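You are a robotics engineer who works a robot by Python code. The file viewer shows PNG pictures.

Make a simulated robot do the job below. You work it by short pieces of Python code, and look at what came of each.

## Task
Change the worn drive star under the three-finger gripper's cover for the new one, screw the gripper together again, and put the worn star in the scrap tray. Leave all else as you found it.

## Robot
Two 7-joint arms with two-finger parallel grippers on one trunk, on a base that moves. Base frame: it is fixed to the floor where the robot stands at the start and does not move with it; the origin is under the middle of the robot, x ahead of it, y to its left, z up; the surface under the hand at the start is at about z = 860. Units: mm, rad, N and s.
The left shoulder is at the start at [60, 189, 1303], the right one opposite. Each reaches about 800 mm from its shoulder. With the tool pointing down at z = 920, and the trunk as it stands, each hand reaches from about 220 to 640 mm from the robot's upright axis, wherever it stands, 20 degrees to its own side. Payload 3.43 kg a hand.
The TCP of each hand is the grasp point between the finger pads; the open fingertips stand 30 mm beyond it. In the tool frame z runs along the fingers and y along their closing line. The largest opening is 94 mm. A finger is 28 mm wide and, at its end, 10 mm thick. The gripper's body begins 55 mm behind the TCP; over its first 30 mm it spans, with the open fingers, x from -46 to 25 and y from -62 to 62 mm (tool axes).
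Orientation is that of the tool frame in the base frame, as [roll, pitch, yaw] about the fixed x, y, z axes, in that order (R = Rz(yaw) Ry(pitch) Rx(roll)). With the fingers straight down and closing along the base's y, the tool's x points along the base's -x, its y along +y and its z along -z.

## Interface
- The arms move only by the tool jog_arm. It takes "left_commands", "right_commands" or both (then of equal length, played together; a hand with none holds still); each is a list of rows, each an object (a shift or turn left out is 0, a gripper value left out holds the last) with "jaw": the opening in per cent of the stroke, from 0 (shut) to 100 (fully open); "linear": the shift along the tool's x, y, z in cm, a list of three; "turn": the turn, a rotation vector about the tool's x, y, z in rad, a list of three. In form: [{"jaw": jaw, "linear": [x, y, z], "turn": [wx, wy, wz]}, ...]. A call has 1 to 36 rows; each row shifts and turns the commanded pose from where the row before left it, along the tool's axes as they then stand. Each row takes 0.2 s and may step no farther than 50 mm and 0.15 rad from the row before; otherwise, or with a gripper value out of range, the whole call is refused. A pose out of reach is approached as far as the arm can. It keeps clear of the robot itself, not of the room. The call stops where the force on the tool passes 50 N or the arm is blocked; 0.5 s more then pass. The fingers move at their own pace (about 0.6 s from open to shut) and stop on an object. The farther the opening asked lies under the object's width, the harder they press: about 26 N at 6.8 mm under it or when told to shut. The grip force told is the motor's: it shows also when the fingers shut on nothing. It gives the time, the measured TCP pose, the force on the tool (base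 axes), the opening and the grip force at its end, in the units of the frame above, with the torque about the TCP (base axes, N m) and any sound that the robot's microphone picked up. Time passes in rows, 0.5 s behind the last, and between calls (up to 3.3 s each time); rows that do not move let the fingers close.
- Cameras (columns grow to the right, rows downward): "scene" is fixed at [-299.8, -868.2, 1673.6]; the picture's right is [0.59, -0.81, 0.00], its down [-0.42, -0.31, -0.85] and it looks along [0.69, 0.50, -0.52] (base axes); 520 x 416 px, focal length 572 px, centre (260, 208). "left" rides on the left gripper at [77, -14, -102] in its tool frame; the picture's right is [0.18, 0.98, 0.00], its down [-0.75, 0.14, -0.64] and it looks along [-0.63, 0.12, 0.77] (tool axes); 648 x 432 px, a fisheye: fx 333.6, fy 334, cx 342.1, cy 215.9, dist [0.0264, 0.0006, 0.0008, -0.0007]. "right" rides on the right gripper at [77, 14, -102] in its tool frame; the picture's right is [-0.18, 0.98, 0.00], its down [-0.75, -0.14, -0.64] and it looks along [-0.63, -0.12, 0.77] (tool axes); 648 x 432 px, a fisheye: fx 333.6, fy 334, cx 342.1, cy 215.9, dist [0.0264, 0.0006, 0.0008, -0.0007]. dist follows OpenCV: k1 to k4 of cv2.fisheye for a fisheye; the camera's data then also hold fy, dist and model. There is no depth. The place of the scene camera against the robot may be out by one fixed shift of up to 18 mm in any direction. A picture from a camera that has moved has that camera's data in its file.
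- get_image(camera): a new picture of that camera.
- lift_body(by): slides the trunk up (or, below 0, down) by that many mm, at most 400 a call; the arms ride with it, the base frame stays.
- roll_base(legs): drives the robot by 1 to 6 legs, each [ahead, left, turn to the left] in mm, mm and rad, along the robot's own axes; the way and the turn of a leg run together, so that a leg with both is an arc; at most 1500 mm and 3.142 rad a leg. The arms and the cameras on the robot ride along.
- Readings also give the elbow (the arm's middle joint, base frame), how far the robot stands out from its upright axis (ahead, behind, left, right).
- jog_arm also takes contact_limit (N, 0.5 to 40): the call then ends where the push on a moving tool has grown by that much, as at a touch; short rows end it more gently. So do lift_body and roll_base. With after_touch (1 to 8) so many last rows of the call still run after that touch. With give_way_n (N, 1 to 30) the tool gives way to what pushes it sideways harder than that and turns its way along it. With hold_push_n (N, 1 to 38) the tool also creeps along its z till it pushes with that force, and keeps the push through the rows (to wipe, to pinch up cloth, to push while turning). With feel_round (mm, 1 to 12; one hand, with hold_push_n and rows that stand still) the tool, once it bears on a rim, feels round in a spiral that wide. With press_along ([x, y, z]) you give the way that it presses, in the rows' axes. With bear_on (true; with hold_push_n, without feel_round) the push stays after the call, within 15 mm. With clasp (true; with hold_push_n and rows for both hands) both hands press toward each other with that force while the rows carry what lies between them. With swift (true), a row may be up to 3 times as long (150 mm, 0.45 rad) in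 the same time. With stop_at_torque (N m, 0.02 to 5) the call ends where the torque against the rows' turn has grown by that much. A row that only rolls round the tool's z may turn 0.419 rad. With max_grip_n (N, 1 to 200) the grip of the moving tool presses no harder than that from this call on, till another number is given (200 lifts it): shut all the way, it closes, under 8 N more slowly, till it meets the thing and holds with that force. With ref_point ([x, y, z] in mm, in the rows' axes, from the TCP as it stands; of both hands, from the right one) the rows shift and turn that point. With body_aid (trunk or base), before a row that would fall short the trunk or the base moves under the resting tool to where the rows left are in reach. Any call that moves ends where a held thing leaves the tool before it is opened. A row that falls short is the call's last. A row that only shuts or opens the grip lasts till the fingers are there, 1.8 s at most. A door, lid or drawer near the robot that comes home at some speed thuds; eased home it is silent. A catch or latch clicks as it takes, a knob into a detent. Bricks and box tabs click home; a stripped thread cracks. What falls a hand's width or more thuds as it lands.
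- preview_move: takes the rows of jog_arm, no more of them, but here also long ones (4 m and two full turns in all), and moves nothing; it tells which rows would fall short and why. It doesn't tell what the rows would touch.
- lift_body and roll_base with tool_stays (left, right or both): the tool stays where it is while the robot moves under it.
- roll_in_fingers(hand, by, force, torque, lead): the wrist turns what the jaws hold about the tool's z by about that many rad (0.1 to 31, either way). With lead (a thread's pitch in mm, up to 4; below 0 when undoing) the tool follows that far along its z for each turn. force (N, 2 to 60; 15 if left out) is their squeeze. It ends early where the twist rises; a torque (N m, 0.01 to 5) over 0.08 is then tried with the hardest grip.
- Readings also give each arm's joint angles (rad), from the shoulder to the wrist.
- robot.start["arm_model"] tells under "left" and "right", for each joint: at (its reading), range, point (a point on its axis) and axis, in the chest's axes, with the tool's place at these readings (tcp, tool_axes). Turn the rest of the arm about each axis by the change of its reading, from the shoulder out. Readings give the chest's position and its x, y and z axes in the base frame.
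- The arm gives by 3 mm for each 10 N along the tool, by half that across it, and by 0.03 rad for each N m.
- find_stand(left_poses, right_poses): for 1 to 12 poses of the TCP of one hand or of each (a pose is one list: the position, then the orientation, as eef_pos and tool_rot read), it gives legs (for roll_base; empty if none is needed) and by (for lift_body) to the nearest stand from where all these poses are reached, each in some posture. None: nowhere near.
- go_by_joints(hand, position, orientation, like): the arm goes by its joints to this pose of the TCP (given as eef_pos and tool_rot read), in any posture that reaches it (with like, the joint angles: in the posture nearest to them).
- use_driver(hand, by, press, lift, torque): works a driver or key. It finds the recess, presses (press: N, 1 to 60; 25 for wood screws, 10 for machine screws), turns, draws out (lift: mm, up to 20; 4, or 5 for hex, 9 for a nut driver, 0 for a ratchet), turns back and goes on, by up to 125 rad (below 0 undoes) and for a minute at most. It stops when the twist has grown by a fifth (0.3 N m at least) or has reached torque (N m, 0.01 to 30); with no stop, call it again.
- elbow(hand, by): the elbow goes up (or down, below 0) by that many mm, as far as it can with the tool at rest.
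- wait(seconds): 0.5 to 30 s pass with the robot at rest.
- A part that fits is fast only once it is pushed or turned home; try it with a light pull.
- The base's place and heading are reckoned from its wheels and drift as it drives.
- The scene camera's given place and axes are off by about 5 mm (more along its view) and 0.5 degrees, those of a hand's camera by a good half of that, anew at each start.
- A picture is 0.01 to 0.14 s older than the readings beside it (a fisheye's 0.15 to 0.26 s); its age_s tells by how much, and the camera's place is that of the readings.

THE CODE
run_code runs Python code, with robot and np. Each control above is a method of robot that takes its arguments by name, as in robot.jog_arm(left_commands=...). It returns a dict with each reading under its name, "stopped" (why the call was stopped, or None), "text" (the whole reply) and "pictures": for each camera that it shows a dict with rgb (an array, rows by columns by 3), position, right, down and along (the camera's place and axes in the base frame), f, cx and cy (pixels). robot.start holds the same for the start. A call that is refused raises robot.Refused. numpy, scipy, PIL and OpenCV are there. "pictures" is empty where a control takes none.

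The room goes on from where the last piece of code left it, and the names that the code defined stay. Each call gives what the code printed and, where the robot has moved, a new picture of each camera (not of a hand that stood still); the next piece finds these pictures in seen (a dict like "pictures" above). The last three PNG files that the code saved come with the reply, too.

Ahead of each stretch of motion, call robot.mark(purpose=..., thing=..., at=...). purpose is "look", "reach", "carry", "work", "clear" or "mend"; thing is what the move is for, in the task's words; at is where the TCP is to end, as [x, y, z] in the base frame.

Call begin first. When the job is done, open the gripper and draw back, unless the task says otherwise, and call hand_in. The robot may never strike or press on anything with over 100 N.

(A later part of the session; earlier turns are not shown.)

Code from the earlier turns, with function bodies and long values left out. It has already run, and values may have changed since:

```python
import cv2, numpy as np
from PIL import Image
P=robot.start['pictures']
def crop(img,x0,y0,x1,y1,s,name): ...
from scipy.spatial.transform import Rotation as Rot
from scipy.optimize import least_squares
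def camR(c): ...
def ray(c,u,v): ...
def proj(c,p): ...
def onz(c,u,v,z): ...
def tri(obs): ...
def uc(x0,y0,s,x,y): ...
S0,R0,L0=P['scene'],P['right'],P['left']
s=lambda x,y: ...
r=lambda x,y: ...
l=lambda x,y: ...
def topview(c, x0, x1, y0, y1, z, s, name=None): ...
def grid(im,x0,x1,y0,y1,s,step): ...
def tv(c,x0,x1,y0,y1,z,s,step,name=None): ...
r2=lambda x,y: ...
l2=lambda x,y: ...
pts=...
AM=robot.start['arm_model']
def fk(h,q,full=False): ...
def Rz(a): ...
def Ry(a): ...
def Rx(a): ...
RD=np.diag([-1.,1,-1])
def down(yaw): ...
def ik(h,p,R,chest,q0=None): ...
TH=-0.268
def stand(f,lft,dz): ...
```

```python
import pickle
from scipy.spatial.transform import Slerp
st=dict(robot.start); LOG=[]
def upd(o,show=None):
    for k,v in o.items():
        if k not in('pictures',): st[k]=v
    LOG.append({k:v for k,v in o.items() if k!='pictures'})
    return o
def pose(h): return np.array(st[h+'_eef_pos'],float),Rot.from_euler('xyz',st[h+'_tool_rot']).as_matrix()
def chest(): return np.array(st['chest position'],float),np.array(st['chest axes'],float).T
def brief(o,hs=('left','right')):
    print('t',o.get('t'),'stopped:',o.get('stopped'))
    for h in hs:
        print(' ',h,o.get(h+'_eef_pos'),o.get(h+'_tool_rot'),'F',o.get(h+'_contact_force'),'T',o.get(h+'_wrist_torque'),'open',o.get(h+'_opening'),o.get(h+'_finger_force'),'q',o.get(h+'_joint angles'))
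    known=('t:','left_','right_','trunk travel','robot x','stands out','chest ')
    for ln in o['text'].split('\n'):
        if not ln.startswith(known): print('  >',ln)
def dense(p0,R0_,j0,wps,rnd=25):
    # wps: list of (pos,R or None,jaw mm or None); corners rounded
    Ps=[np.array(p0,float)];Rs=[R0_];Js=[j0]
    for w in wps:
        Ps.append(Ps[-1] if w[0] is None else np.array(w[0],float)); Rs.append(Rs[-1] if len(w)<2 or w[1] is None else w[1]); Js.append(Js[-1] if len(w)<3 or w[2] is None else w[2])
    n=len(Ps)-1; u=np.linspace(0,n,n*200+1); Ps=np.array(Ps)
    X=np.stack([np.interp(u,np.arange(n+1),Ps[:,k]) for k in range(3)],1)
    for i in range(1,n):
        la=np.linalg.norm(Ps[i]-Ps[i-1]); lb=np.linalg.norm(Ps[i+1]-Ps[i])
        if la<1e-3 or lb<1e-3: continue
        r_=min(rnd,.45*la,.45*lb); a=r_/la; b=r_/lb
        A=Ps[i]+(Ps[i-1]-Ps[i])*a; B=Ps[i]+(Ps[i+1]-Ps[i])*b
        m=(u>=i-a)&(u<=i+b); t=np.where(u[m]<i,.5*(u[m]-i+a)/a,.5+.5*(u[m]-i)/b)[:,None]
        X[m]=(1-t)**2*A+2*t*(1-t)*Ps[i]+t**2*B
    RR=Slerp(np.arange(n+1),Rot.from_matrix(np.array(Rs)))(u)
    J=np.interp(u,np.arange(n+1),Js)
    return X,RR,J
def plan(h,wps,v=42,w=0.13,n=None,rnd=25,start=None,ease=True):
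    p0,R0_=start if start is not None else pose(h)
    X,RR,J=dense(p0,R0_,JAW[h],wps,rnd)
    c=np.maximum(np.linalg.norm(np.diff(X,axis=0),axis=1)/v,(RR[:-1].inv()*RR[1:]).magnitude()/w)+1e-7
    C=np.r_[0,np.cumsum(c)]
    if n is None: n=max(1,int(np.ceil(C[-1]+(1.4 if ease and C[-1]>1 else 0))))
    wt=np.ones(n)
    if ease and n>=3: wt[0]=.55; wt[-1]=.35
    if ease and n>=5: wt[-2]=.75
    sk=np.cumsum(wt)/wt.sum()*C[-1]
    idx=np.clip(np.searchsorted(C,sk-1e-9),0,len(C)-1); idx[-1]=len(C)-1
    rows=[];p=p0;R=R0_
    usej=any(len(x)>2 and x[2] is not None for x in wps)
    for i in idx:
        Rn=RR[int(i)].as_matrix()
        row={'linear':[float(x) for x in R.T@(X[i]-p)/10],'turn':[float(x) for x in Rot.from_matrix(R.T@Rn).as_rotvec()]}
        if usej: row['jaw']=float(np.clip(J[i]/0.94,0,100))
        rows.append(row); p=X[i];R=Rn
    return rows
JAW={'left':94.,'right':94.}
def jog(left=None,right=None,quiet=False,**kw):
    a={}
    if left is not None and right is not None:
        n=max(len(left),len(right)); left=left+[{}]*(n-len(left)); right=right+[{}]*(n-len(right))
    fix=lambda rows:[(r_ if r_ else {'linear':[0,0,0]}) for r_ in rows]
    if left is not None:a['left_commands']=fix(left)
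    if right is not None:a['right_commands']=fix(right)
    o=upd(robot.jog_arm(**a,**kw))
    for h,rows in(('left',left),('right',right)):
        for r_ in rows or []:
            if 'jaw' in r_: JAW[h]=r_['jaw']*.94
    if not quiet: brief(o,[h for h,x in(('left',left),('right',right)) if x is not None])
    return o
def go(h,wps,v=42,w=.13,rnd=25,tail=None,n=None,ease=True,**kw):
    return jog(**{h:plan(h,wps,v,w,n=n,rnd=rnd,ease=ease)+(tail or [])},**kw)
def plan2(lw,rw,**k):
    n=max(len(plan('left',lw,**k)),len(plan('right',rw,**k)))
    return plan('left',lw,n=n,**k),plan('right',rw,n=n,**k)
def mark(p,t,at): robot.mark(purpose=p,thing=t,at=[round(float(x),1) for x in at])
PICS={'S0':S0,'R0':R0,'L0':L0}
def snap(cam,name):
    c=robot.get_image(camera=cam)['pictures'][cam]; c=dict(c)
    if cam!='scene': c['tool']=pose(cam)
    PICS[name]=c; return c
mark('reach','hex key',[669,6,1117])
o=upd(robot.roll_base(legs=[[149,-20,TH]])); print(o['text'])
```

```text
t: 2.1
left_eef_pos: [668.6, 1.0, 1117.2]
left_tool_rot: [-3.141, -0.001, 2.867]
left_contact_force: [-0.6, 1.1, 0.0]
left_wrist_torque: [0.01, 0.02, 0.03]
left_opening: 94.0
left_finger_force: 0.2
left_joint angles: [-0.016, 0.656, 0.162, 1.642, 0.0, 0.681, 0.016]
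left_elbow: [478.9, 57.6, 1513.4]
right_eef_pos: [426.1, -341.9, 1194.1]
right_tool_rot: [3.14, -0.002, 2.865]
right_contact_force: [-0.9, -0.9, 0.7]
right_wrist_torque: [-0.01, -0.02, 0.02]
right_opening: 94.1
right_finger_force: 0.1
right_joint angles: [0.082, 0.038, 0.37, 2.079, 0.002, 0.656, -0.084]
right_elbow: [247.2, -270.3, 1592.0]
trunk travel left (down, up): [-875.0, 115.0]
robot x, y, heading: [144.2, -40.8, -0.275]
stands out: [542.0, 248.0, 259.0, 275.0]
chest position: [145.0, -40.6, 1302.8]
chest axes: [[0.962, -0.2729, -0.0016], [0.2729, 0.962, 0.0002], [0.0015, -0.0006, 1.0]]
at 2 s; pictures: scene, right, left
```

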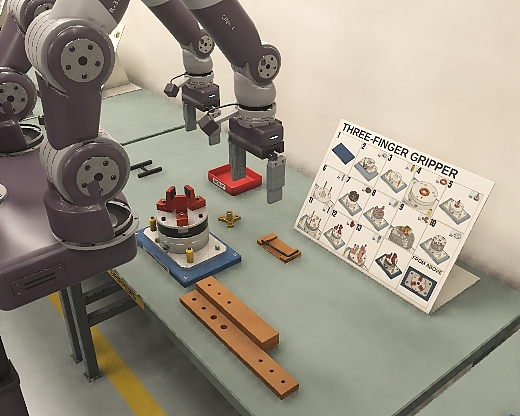

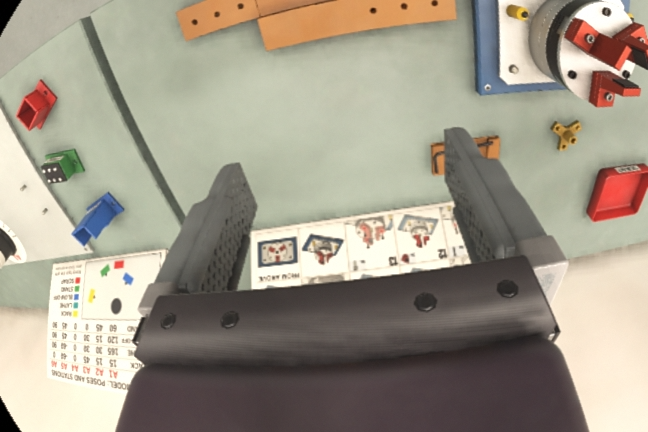

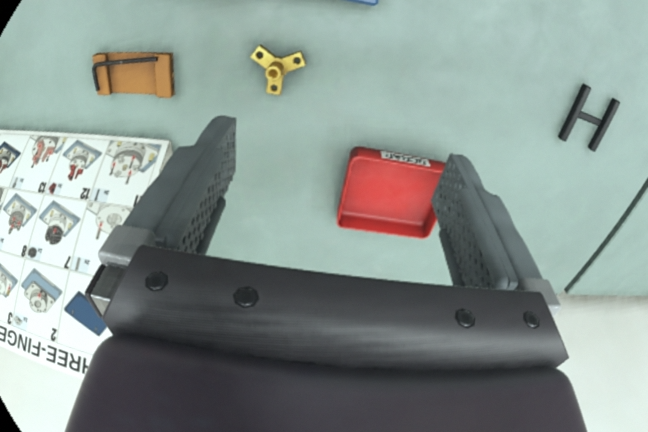

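```python
R1=snap('right','R1');L1=snap('left','L1');S1=snap('scene','S1')
crop(R1['rgb'],498,0,648,160,6,'a.png')
crop(L1['rgb'],80,30,320,110,5,'b.png')
def view(c,center,normal,up,w,hh,s,name=None):
    n=np.array(normal,float);n/=np.linalg.norm(n);u=np.array(up,float);u-=n*(u@n);u/=np.linalg.norm(u);r_=np.cross(u,n)
    a=np.arange(-w/2,w/2,1/s);b=np.arange(hh/2,-hh/2,-1/s)
    Pp=np.array(center)+a[None,:,None]*r_+b[:,None,None]*u
    uv=proj(c,Pp).astype(np.float32)
    im=cv2.remap(c['rgb'],uv[...,0],uv[...,1],cv2.INTER_CUBIC)
    if name: Image.fromarray(im).save(name)
    return im
ex=Rz(TH)@[1,0,0];ey=Rz(TH)@[0,1,0];ez=np.array([0,0,1.])
def T(x,y,z): return Rz(TH)@np.array([x,y,z],float)
def iT(p): return Rz(-TH)@np.array(p,float)
nn=-ex*np.cos(.5)+ez*np.sin(.5)
a=view(L1,T(850,-130,950),nn,ez,330,260,3)
b=view(R1,T(800,-270,890),nn,ez,330,110,3)
Image.fromarray(np.vstack([a,b])).save('c.png')
```

```text
at 2 s; pictures: a.png, b.png, c.png
```

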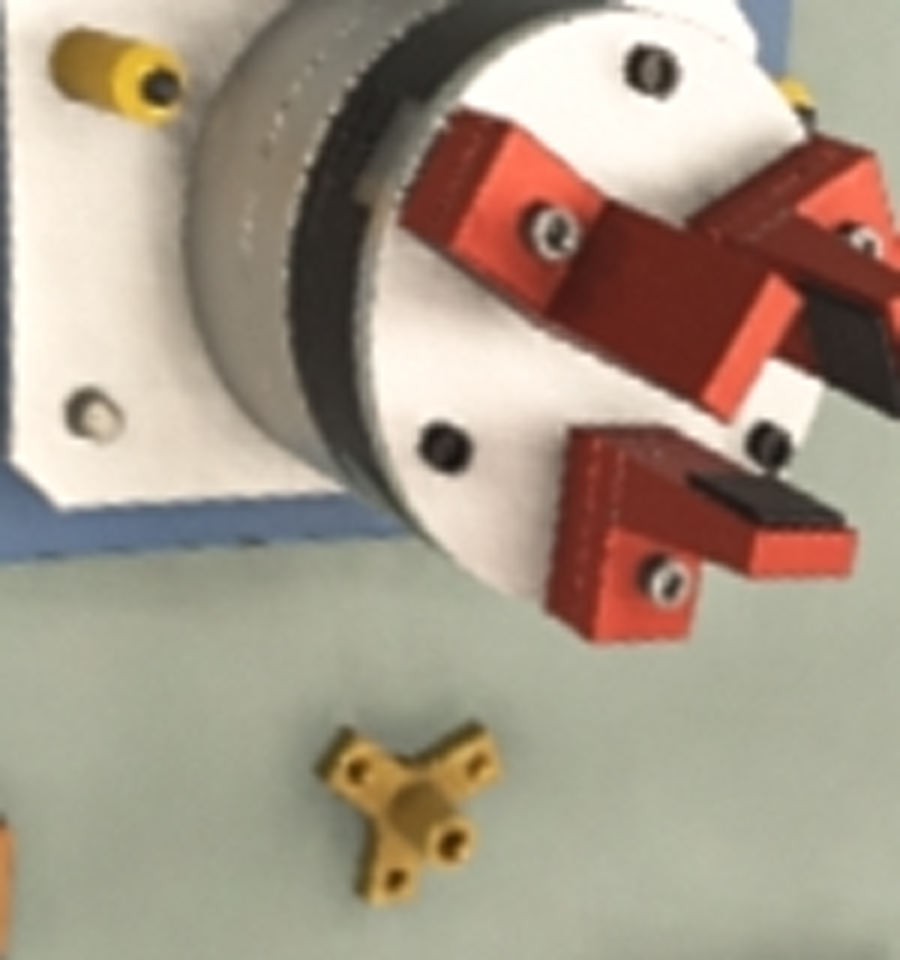

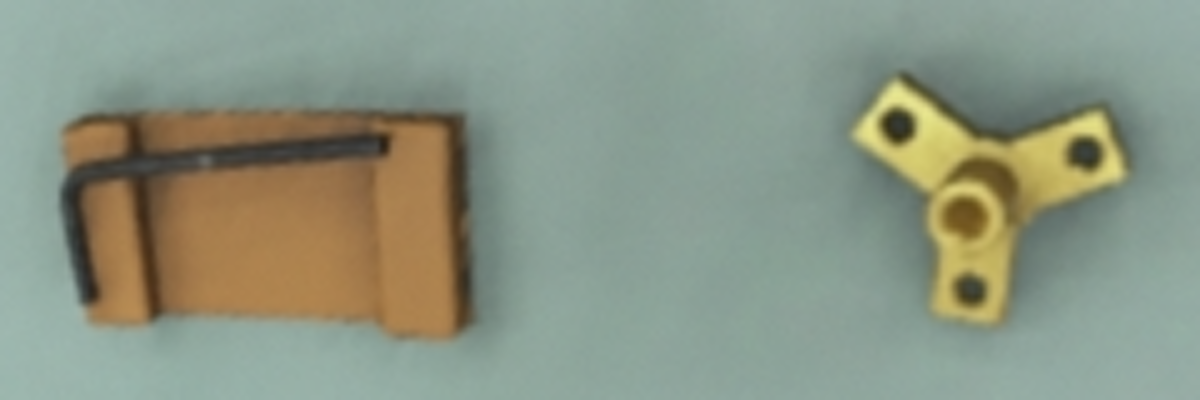

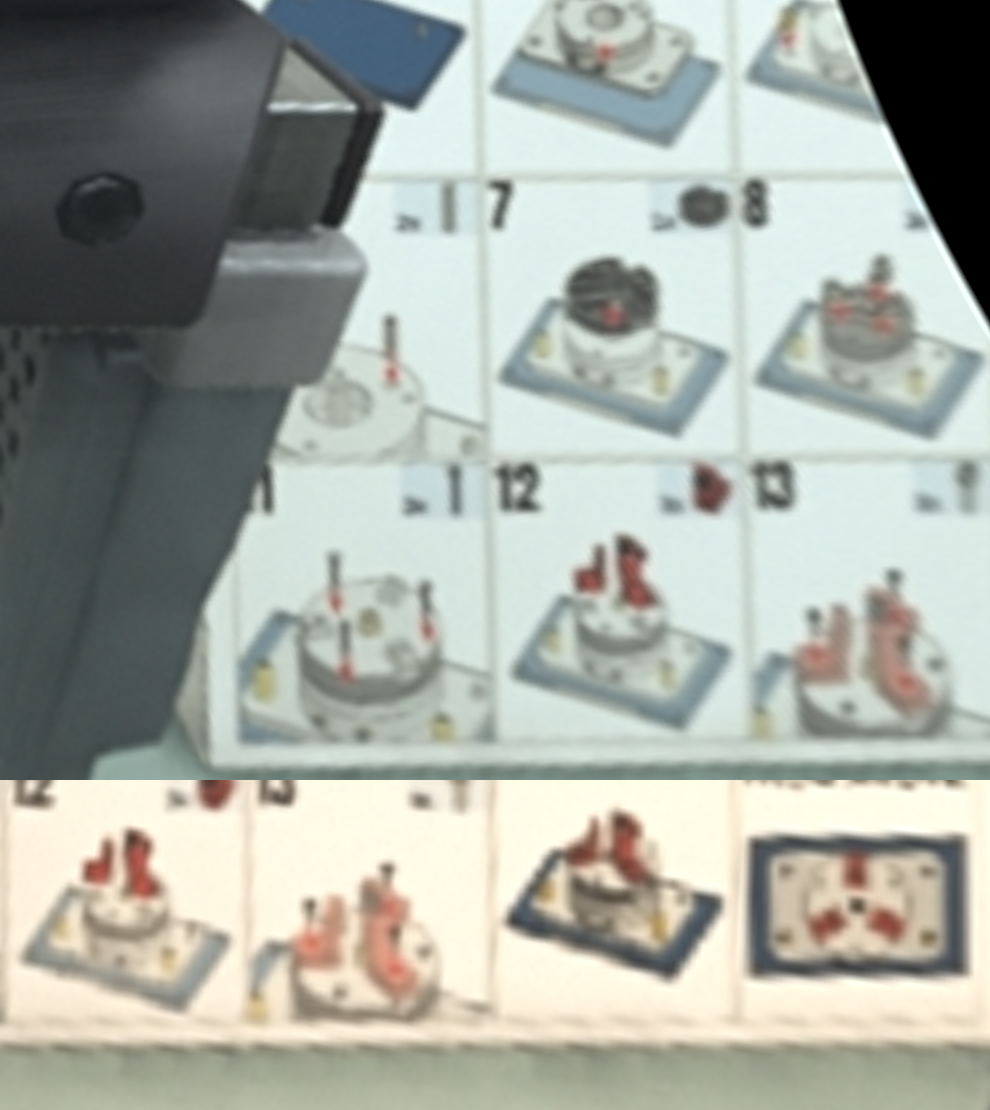

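```python
def tvT(c,xc,yc,z,w,hh,s,step=10):
    im=view(c,T(xc,yc,z),ez,ex,w,hh,s)
    return grid(im,xc-hh/2,xc+hh/2,yc-w/2,yc+w/2,s,step)
def save(name,*rows):
    rows=[np.hstack(r_) if isinstance(r_,(list,tuple)) else r_ for r_ in rows]
    W=max(r_.shape[1] for r_ in rows)
    Image.fromarray(np.vstack([np.pad(r_,((0,0),(0,W-r_.shape[1]),(0,0))) for r_ in rows])).save(name)
save('a.png',[tvT(L1,680,-68,878,140,90,5),tvT(R1,680,-68,878,140,90,5)],[tvT(R0,680,-68,878,140,90,5),tvT(S1,680,-68,878,140,90,5)])
```

```text
at 2 s; pictures: a.png
```

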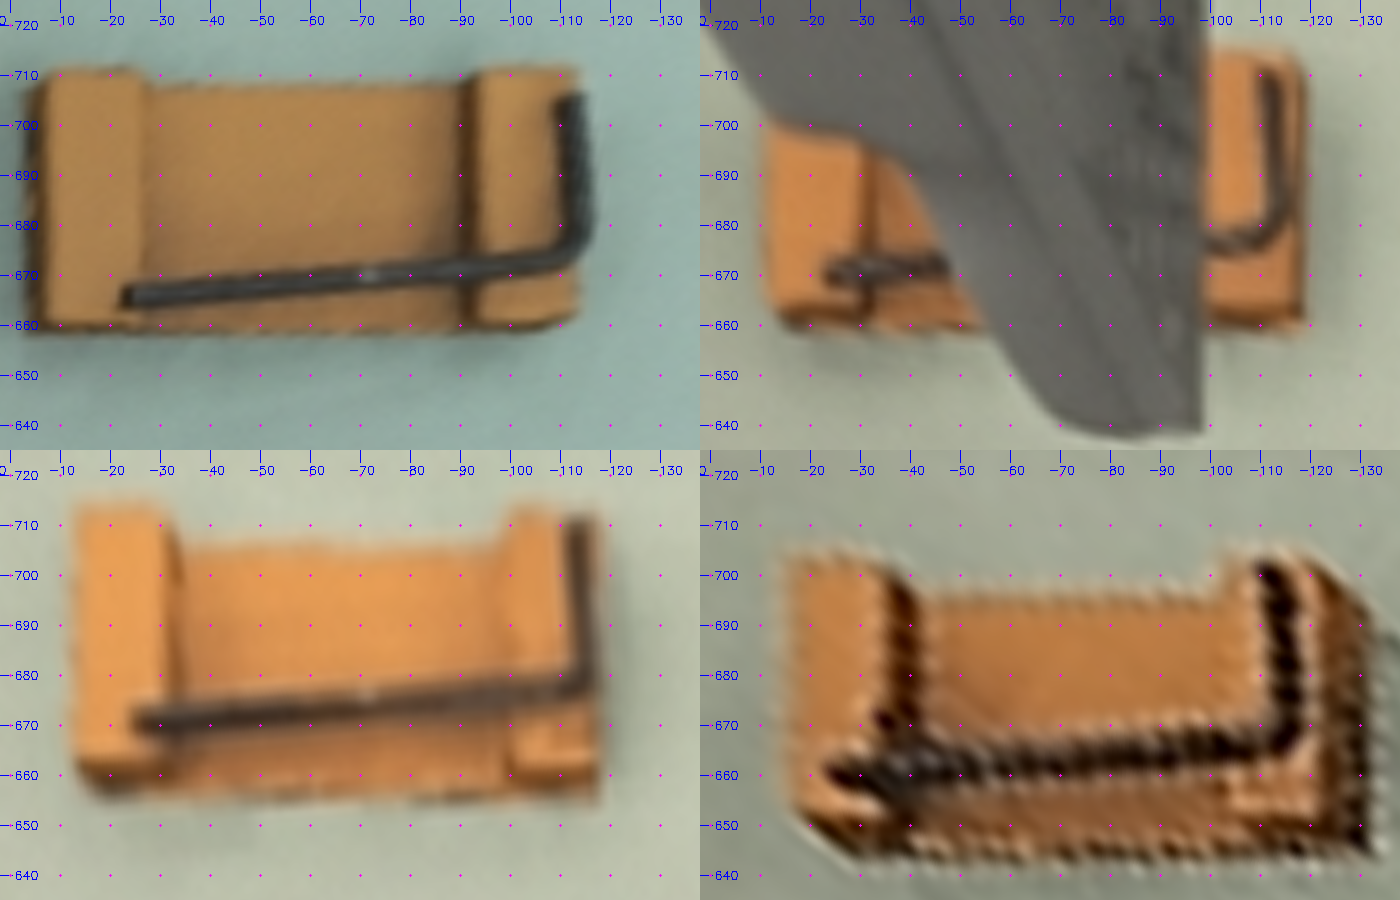

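```python
kyaw=TH-np.pi/2+0.085
RK=down(kyaw)
mark('reach','hex key',T(670,-50,899))
o=go('left',[(T(669,-50,965),RK,30)])
L2=snap('left','L2')
def overlay(c,pts,s=2,box=None,name=None,col=(255,0,255)):
    x0,y0,x1,y1=box or (0,0,c['rgb'].shape[1],c['rgb'].shape[0])
    im=cv2.resize(c['rgb'][y0:y1,x0:x1],None,fx=s,fy=s,interpolation=cv2.INTER_CUBIC)
    for p in pts:
        p=np.array(p,float)
        uv=(proj(c,p)-[x0,y0]+.5)*s-.5
        if p.ndim==1: cv2.drawMarker(im,tuple(int(round(a)) for a in uv),col,cv2.MARKER_CROSS,9,1)
        else: cv2.polylines(im,[np.round(uv*16).astype(np.int32)],False,col,1,cv2.LINE_AA,4)
    if name: Image.fromarray(im).save(name)
    return im
def fingers(c,op):
    p,R=c['tool']; out=[]
    for sg in(-1,1):
        out.append(np.array([[14,sg*op/2,-20],[14,sg*op/2,30],[-14,sg*op/2,30],[-14,sg*op/2,-20]])@R.T+p)
        out.append(np.array([[14,sg*op/2,30],[14,sg*(op/2+10),30],[14,sg*(op/2+10),10]])@R.T+p)
    return out
overlay(L2,fingers(L2,st['left_opening']),4,(200,40,480,300),'a.png')
save('b.png',tvT(L2,680,-68,878,140,90,8))
```

```text
t 6.0 stopped: None
  left [631.5, -226.5, 965.2] [-3.14, -0.005, 1.383] F [-0.5, -0.2, -0.7] T [-0.01, 0.05, 0.04] open 29.7 0.1 q [-0.473, 1.25, 0.105, 1.073, -0.005, 0.716, -1.005]
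  > left joints allow a turn about the tool's z of: [1.92, -4.014]
at 6 s; pictures: scene, left, a.png, b.png
```

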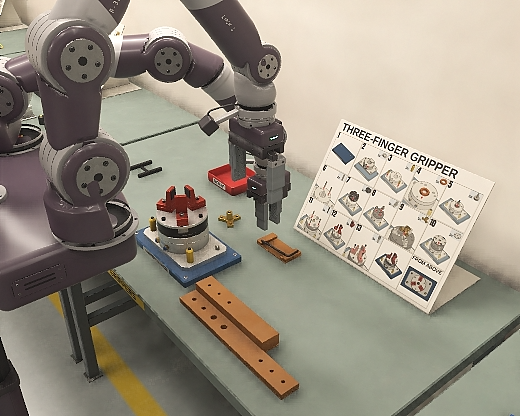

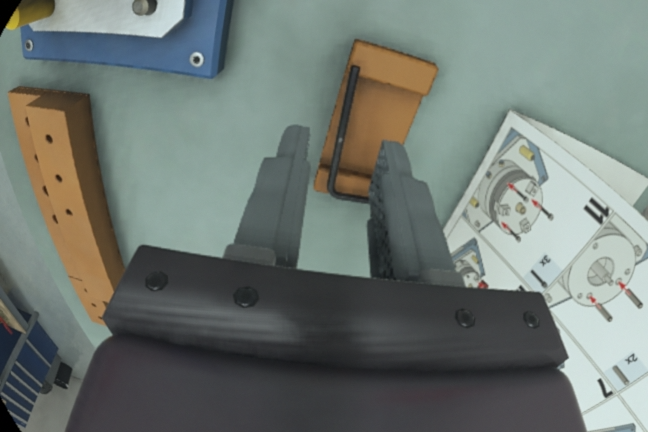

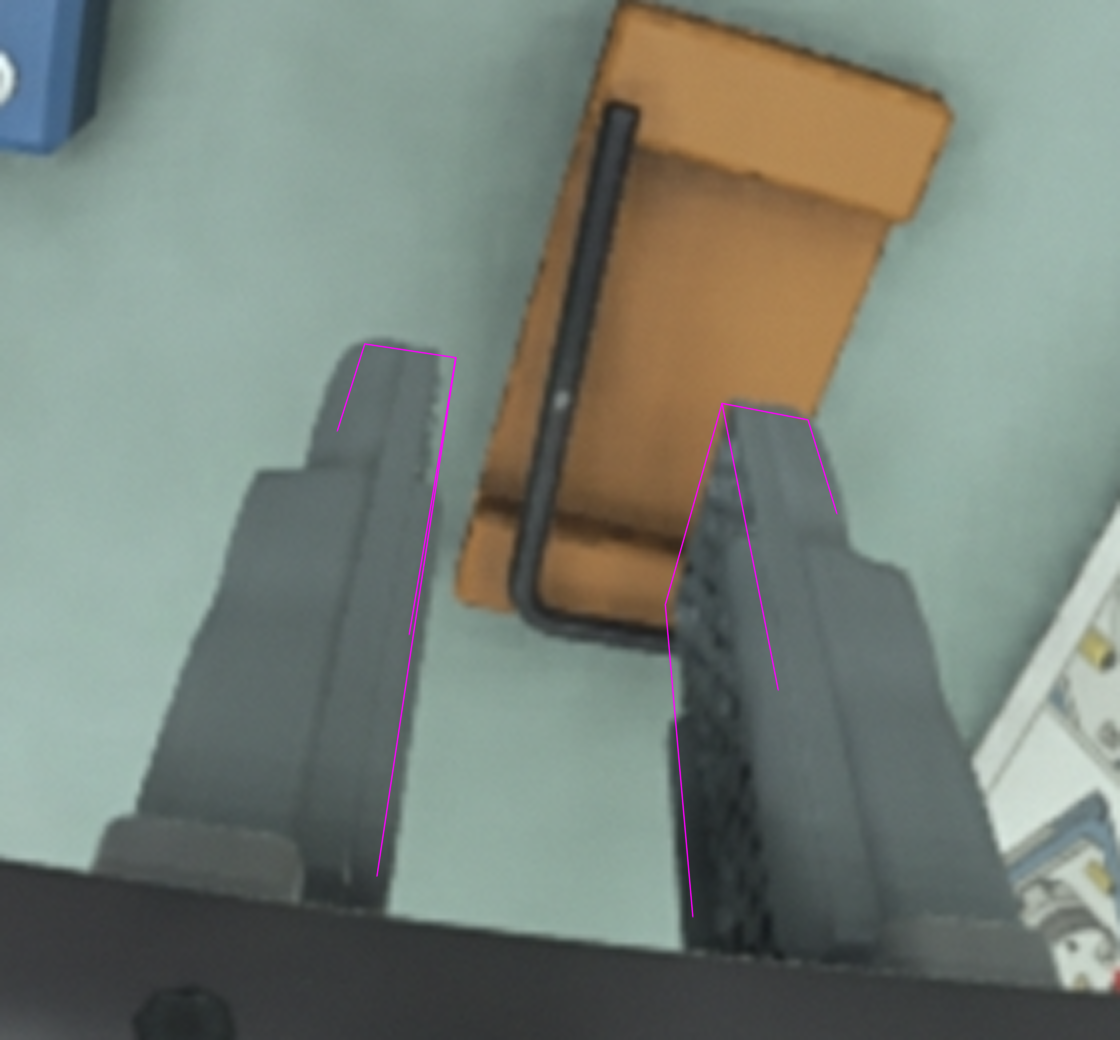

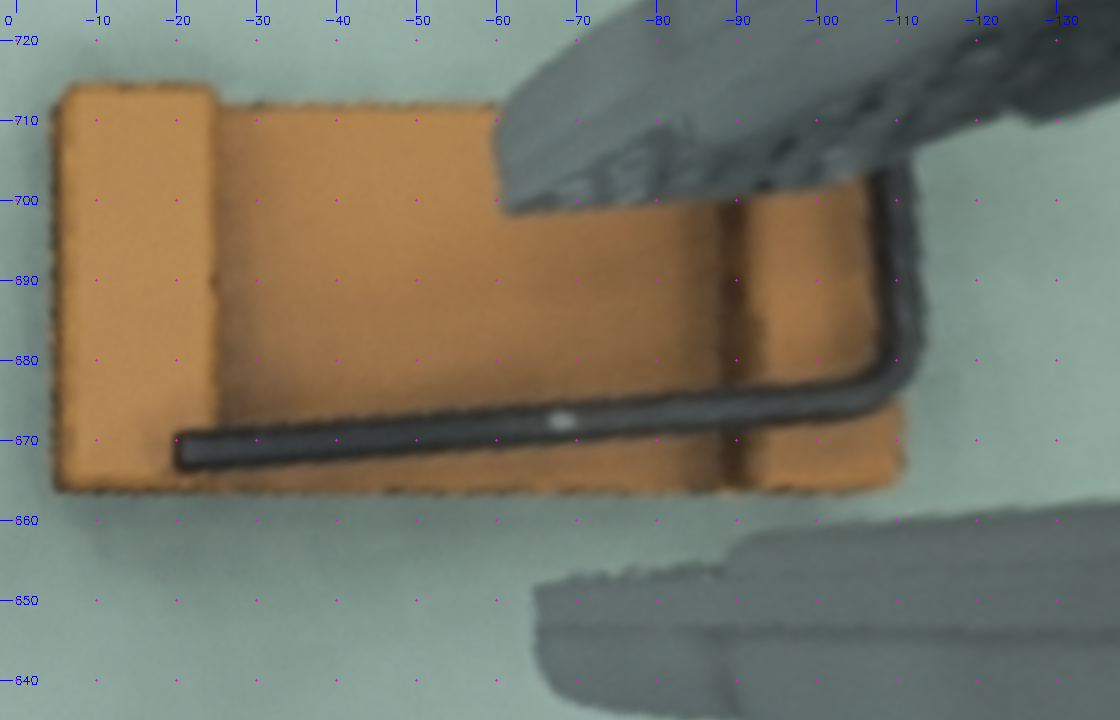

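```python
RK=down(TH-np.pi/2+0.078)
o=go('left',[(T(671,-48,912),RK,22)])
o=go('left',[(T(671,-48,901),RK)],contact_limit=6)
if o['stopped'] is None:
    o=jog(left=[{'jaw':0}])
KEY_PICK=pose('left')
L3=snap('left','L3')
overlay(L3,[],4,(220,20,480,300),'a.png')
print(iT(KEY_PICK[0]))
```

```text
t 7.5 stopped: None
  left [635.7, -224.0, 912.2] [3.14, 0.0, 1.384] F [0.8, 0.8, 0.2] T [-0.02, 0.03, -0.03] open 22.3 0.1 q [-0.464, 1.408, 0.098, 0.946, -0.002, 0.688, -1.016]
  > left joints allow a turn about the tool's z of: [1.92, -4.014]
t 8.4 stopped: None
  left [634.0, -223.9, 900.8] [3.14, 0.0, 1.384] F [-0.6, 0.5, 0.0] T [-0.04, -0.03, 0.0] open 22.3 0.1 q [-0.466, 1.44, 0.096, 0.922, -0.002, 0.681, -1.014]
  > left joints allow a turn about the tool's z of: [1.92, -4.014]
t 9.0 stopped: None
  left [634.0, -224.1, 901.2] [-3.141, 0.0, 1.384] F [0.1, -0.7, -0.1] T [-0.05, 0.01, 0.0] open 4.7 26.3 q [-0.466, 1.44, 0.096, 0.922, -0.002, 0.682, -1.014]
  > left joints allow a turn about the tool's z of: [1.92, -4.014]
[670.71 -48.21 901.2 ]
at 9 s; pictures: scene, left, a.png
```

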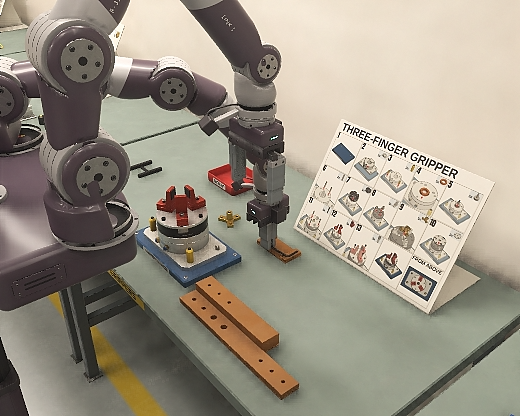

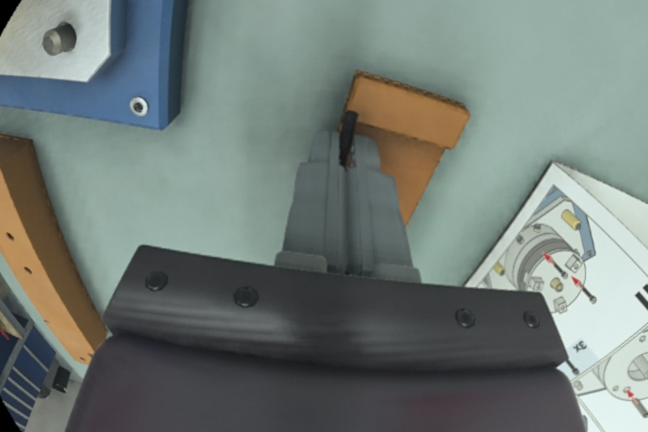

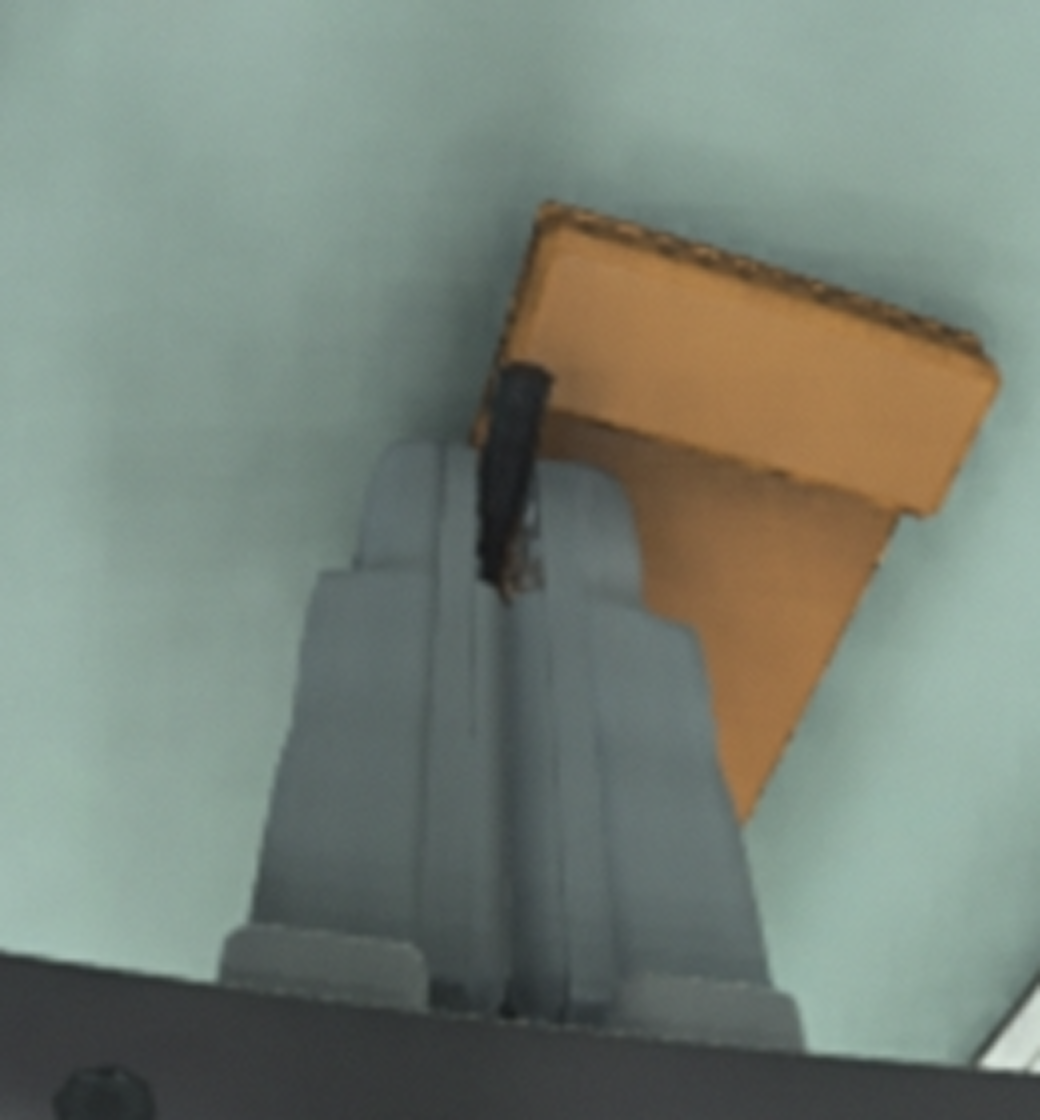

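```python
r1=lambda x,y:(R1,*uc(498,0,6,x,y))
for k,o_ in {'farpost a':[r1(752,575),l(88,512)],'farpost b':[r1(855,532),l(168,540)],'fs far':[r1(668,583),l(228,545)],'fs R':[r1(556,236),l(102,240)],'cov near':[r1(654,72),l(295,130),r(795,340)],'cov L':[r1(770,448),l(417,478)],'cov R':[r1(447,448),l(148,385)],'foot':[r1(597,641),l(207,548)],'foot2':[r1(690,635),l(280,594)]}.items():
    p,e=tri(o_); print(k,iT(p),e)
al=np.radians(45)
RLh=Rz(TH)@Rx(-al)@down(-np.pi/2); RRh=Rz(TH)@Rx(np.pi/2-al)@RD
bend=T(590,-110,1090)
pL=bend-RLh@[-62,0,23]; pR=bend-RRh@[0,0,3]; pRpre=pR-RRh@[0,0,60]
print(iT(pL),iT(pR),iT(pRpre),'cam L',iT(pL+RLh@[77,-14,-102]))
print(ik('left',pL,RLh,chest(),st['left_joint angles']),ik('right',pR,RRh,chest(),st['right_joint angles']),ik('right',pRpre,RRh,chest(),st['right_joint angles']))
p0,R0_=pose('left')
lr,rr=plan2([(p0+[0,0,60],R0_),(pL,RLh)],[(pRpre,RRh,36)])
print(len(lr)); print(robot.preview_move(left_commands=lr,right_commands=rr)['text'])
```

```text
farpost a [ 537.09   62.15 1029.41] [array([-1.2, -3.8]), array([-0.7,  4.7])]
farpost b [ 532.08   88.22 1029.62] [array([-0.4, -1.2]), array([-0.2,  1.6])]
fs far [556.65  75.85 995.47] [array([-0.2, -0.6]), array([-0.1,  0.7])]
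fs R [490.29  37.15 996.33] [array([-0.3, -1.1]), array([-0.2,  1.3])]
cov near [464.55  74.4  974.78] [array([-1. ,  0.1]), array([-1.3,  2.5]), array([ 1.3, -1.8])]
cov L [536.34 117.7  974.29] [array([-0.3, -1. ]), array([-0.2,  1.4])]
cov R [535.94  32.19 976.11] [array([-0.2, -0.6]), array([-0.1,  0.7])]
foot [567.95  63.07 990.1 ] [array([-0.9, -2.6]), array([-0.5,  3.2])]
foot2 [569.4   88.27 991.  ] [array([-0.3, -0.9]), array([-0.2,  1.1])]
[ 590.    -49.9  1062.42] [ 590.   -112.12 1092.12] [ 590.   -154.55 1134.55] cam L [ 576.     76.68 1080.1 ]
(array([-0.23,  0.48,  0.95,  1.22,  1.32,  0.79, -2.46]), np.float64(0.0030787409172068816)) (array([ 0.16,  0.56,  0.61,  1.54,  1.04,  0.94, -1.03]), np.float64(0.00131127796346866)) (array([ 0.26,  0.87, -0.21,  2.04,  0.97,  0.96, -1.05]), np.float64(4.35298797974123))
9
right hand would fall short: row 9 (row 9: joint 6 at its end (1 is at the shoulder); short by 4.0 mm and 0.035 rad; another posture of the arm reaches the last pose; with body_aid the robot looks for a place from which the rows are in reach)
at 9 s; pictures: scene
```

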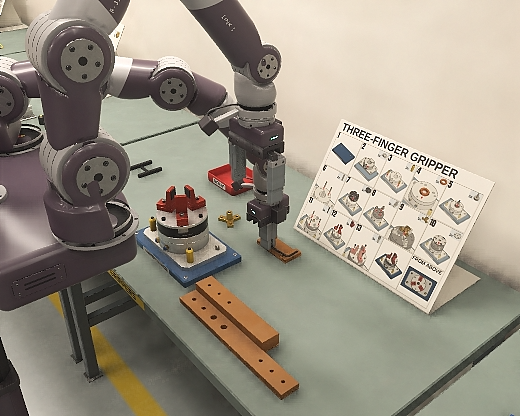

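```python
for pit,al,b in [(-.3,40,(625,-120,1090)),(-.4,40,(640,-120,1100)),(-.3,45,(625,-130,1090)),(-.3,35,(625,-110,1090))]:
    al=np.radians(al); G=Rz(TH)@Ry(pit)
    RLh=G@Rx(-al)@down(-np.pi/2); RRh=G@Rx(np.pi/2-al)@RD
    bend=T(*b); pL=bend-RLh@[-62,0,23]; pR=bend-RRh@[0,0,5]; pRpre=pR-RRh@[0,0,55]
    print(pit,b,'cam L',iT(pL+RLh@[77,-14,-102]))
    print('  ',ik('left',pL,RLh,chest(),st['left_joint angles'])[0],ik('right',pR,RRh,chest(),st['right_joint angles'])[0],ik('right',pRpre,RRh,chest(),st['right_joint angles'])[0])
    lr,rr=plan2([(p0+[0,0,60],R0_),(pL,RLh)],[(pRpre,RRh,36)])
    print('  ',len(lr),robot.preview_move(left_commands=lr,right_commands=rr)['text'])
```

```text
-0.3 (625, -120, 1090) cam L [ 609.73   66.83 1091.98]
   [-0.28  0.24  1.46  0.74  1.28  0.61 -2.46] [ 0.23  0.66  0.53  1.58  1.3   0.96 -1.49] [ 0.33  0.93 -0.21  2.06  1.23  0.96 -1.52]
   9 right hand would fall short: row 9 (row 9: joint 6 at its end (1 is at the shoulder); short by 5.0 mm and 0.035 rad; another posture of the arm reaches the last pose; with body_aid the robot looks for a place from which the rows are in reach)
-0.4 (640, -120, 1100) cam L [ 624.61   66.83 1100.45]
   [-0.28  0.2   1.6   0.55  1.26  0.59 -2.46] [ 0.22  0.66  0.5   1.59  1.37  0.96 -1.6 ] [ 0.33  0.91 -0.21  2.07  1.3   0.96 -1.63]
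   10 right hand would fall short: row 10 (row 10: joint 3, 6 at its end (1 is at the shoulder); short by 4.0 mm and 0.035 rad; another posture of the arm reaches the last pose; with body_aid the robot looks for a place from which the rows are in reach)
-0.3 (625, -130, 1090) cam L [ 614.55   56.68 1076.41]
   [-0.28  0.32  1.44  0.7   1.39  0.68 -2.56] [ 0.22  0.48  0.78  1.43  1.23  0.89 -1.39] [ 0.33  0.43  0.67  1.53  1.12  0.96 -1.35]
   10 every row is in reach
-0.3 (625, -110, 1090) cam L [ 604.93   75.56 1107.52]
   [-0.29  0.19  1.44  0.81  1.17  0.54 -2.35] [ 0.21  1.05 -0.21  2.02  1.39  0.96 -1.6 ] [ 0.31  0.95 -0.22  2.07  1.27  0.96 -1.56]
   10 right hand would fall short: row 8, 9, 10 (row 8: joint 6 at its end (1 is at the shoulder); short by 4.0 mm and 0.035 rad; another posture of the arm reaches the last pose; with body_aid the robot looks for a place from which the rows are in reach)
at 9 s; pictures: scene
```

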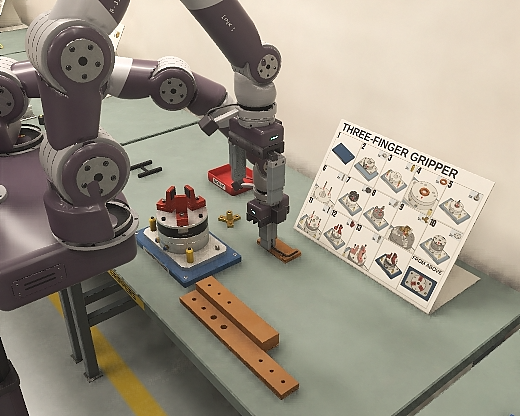

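```python
al=np.radians(50); G=Rz(TH)@Ry(-.3)
RLh=G@Rx(-al)@down(-np.pi/2); RRh=G@Rx(np.pi/2-al)@RD
bend=T(630,-105,1095); pL=bend-RLh@[-62,0,23]; pR=bend-RRh@[0,0,5]; pRpre=pR-RRh@[0,0,55]
print('cam L',iT(pL+RLh@[77,-14,-102]))
print(ik('left',pL,RLh,chest(),st['left_joint angles'])[0],ik('right',pR,RRh,chest(),st['right_joint angles'])[0],ik('right',pRpre,RRh,chest(),st['right_joint angles'])[0])
lr,rr=plan2([(p0+[0,0,70],R0_),(pL,RLh)],[(pRpre,RRh,36)],v=36,w=.11)
pv=robot.preview_move(left_commands=lr,right_commands=rr)['text'];print(pv)
if 'every row is in reach' in pv:
    mark('carry','hex key',pL)
    o=jog(lr,rr)
    R4=snap('right','R4');L4=snap('left','L4');S4=snap('scene','S4')
    p,R=pose('left'); keyL=np.array([[28,0,23],[-62,0,23],[-62,33,23]])@R.T+p
    overlay(R4,[keyL]+fingers(R4,st['right_opening']),4,(200,20,480,300),'a.png')
    overlay(S4,[keyL],6,(180,60,340,220),'b.png')
```

```text
cam L [ 624.35   80.1  1065.9 ]
[-0.19  0.43  1.27  0.85  1.48  0.8  -2.74] [ 0.12  0.38  0.86  1.41  1.25  0.78 -1.3 ] [ 0.22  0.31  0.74  1.54  1.14  0.84 -1.26]
every row is in reach
t 12.7 stopped: None
  left [604.8, -212.2, 1064.4] [2.695, 0.817, 0.961] F [0.5, 1.0, -0.4] T [0.02, -0.02, -0.01] open 4.7 25.5 q [-0.183, 0.595, 0.831, 1.285, 1.63, 0.799, -2.972]
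  right [556.3, -298.9, 1138.0] [2.444, 0.3, 2.873] F [-0.3, 0.4, 0.1] T [0.02, -0.02, 0.01] open 36.3 0.1 q [0.216, 0.353, 0.641, 1.642, 1.171, 0.826, -1.307]
  > left joints allow a turn about the tool's z of: [0.524, -6.109]
  > right joints allow a turn about the tool's z of: [4.363, -1.92]
at 13 s; pictures: scene, right, left, a.png, b.png
```

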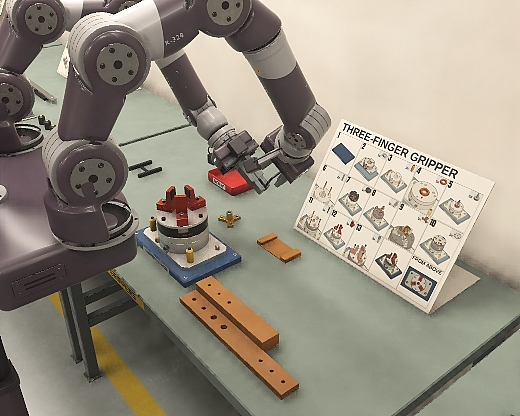

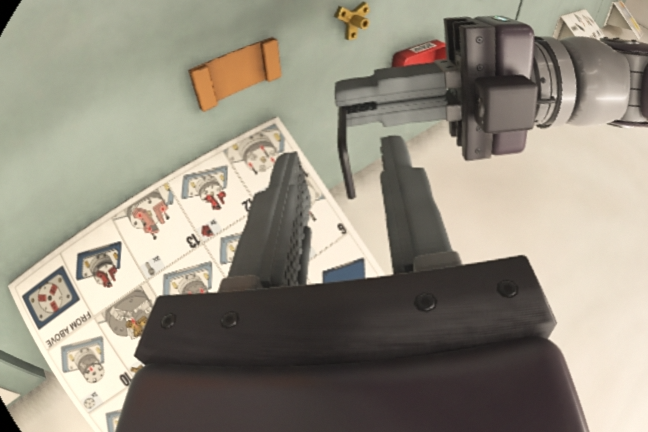

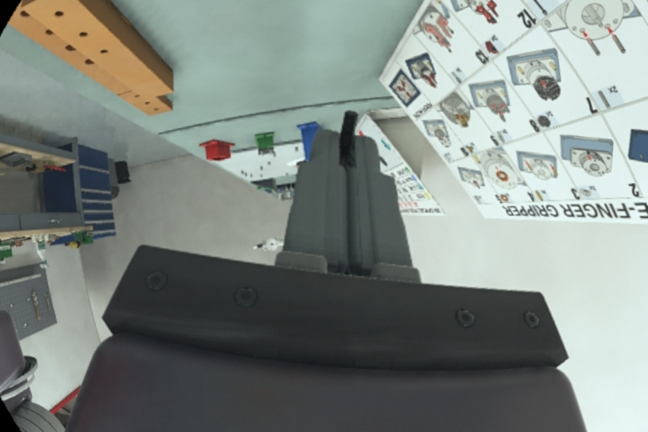

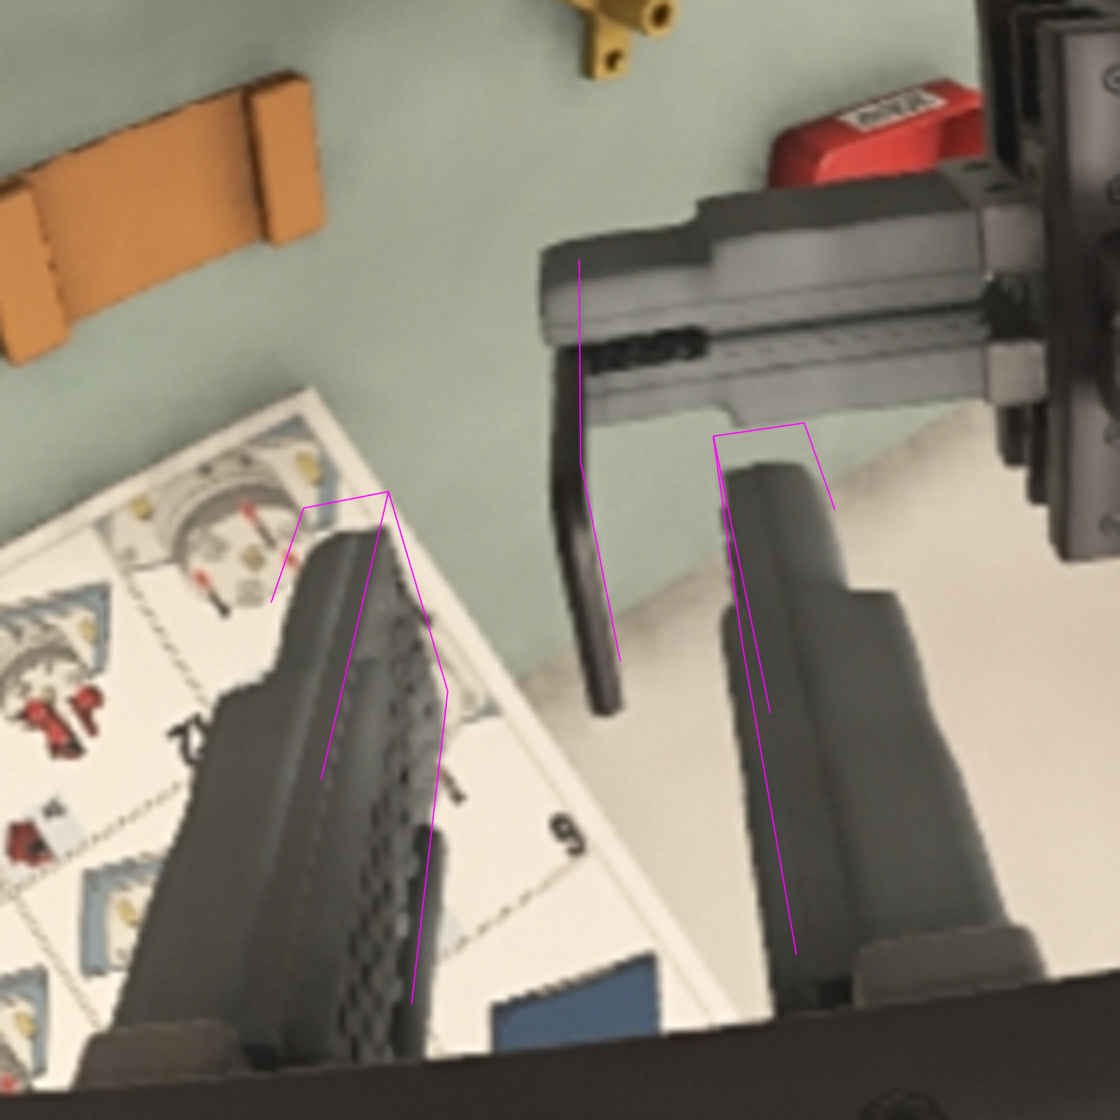

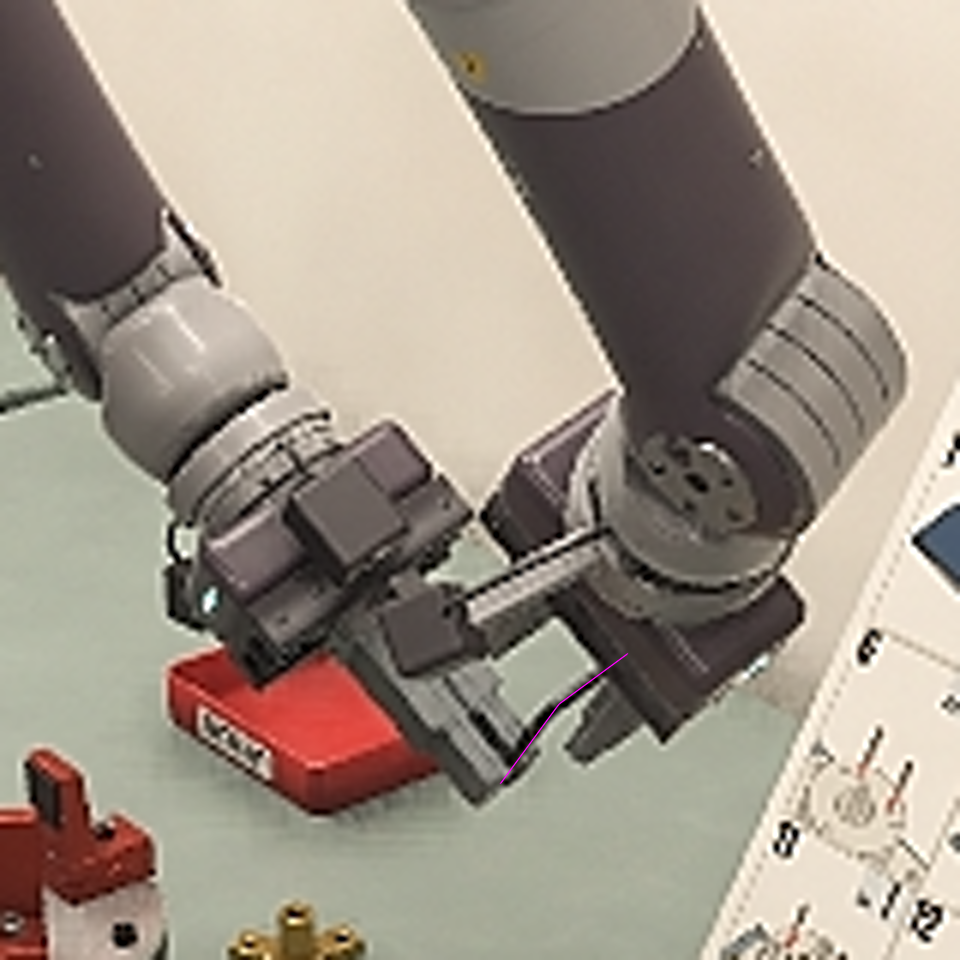

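```python
PICS['L0']=dict(L0,tool=(np.array(robot.start['left_eef_pos']),Rot.from_euler('xyz',robot.start['left_tool_rot']).as_matrix()))
PICS['R0']=dict(R0,tool=(np.array(robot.start['right_eef_pos']),Rot.from_euler('xyz',robot.start['right_tool_rot']).as_matrix()))
for k,c in PICS.items():
    if 'tool' in c:
        p,R=c['tool']; print(k,R.T@(c['position']-p),np.round(Rot.from_matrix(R.T@camR(c)).as_rotvec(),4).tolist())
LM={'B1':(479,62,882),'B2':(421,-153,882),'B3':(549,-189,882),'B4':(607,26,882),
'tall1':(420,-222,896),'tall2':(411,-256,896),'tall3':(401,-291,896),'end1':(323,-427,876),'end2':(315,-457,876),'end3':(306,-488,876),
'low1':(382,-211,876),'low2':(373,-246,876),'nutL':(502.6,24,930),'nutR':(458,-134.5,930),'startop':(679,-73,890),
'cN':(468,-52,974),'cR':(526,-113,974),'cL':(548,-29,974),'fL':(503.6,-22.5,995),'fR':(482,-94,995),'fF':(557,-74,995)}
def patch(c,p,half=9,s=5): return view(c,p,ez,[1,0,0],2*half,2*half,s)
def sheet(names,pics,half=10,s=3):
    rows=[]
    for k in pics:
        row=[]
        for n in names:
            im=patch(PICS[k],LM[n],half,s).copy(); cv2.putText(im,k+n,(0,8),0,.3,(0,0,255),1); row.append(im)
        rows.append(row)
    return rows
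save('a.png',*sheet(list(LM),['L0','L1','L2','L3','L4','R0','R1','R4','S0'],11,3))
save('b.png',[overlay(L2,[],3,(120,100,560,340))],[overlay(R4,[],3,(120,100,560,340))])
```

```text
R0 [  78.31   12.03 -101.21] [-0.5055, -0.6071, 1.6758]
L0 [  78.01  -14.49 -101.18] [-0.5812, -0.4838, 1.3249]
R1 [  77.83   14.72 -103.32] [-0.505, -0.6097, 1.672]
L1 [  75.49  -14.96 -100.82] [-0.5803, -0.4811, 1.3264]
L2 [  77.19  -13.92 -102.29] [-0.5803, -0.4832, 1.3233]
L3 [  77.45  -14.6  -100.89] [-0.5811, -0.4797, 1.3253]
R4 [  77.48   14.32 -102.18] [-0.5067, -0.6104, 1.6768]
L4 [  77.71  -15.35 -100.11] [-0.5821, -0.4815, 1.3265]
at 13 s; pictures: a.png, b.png
```

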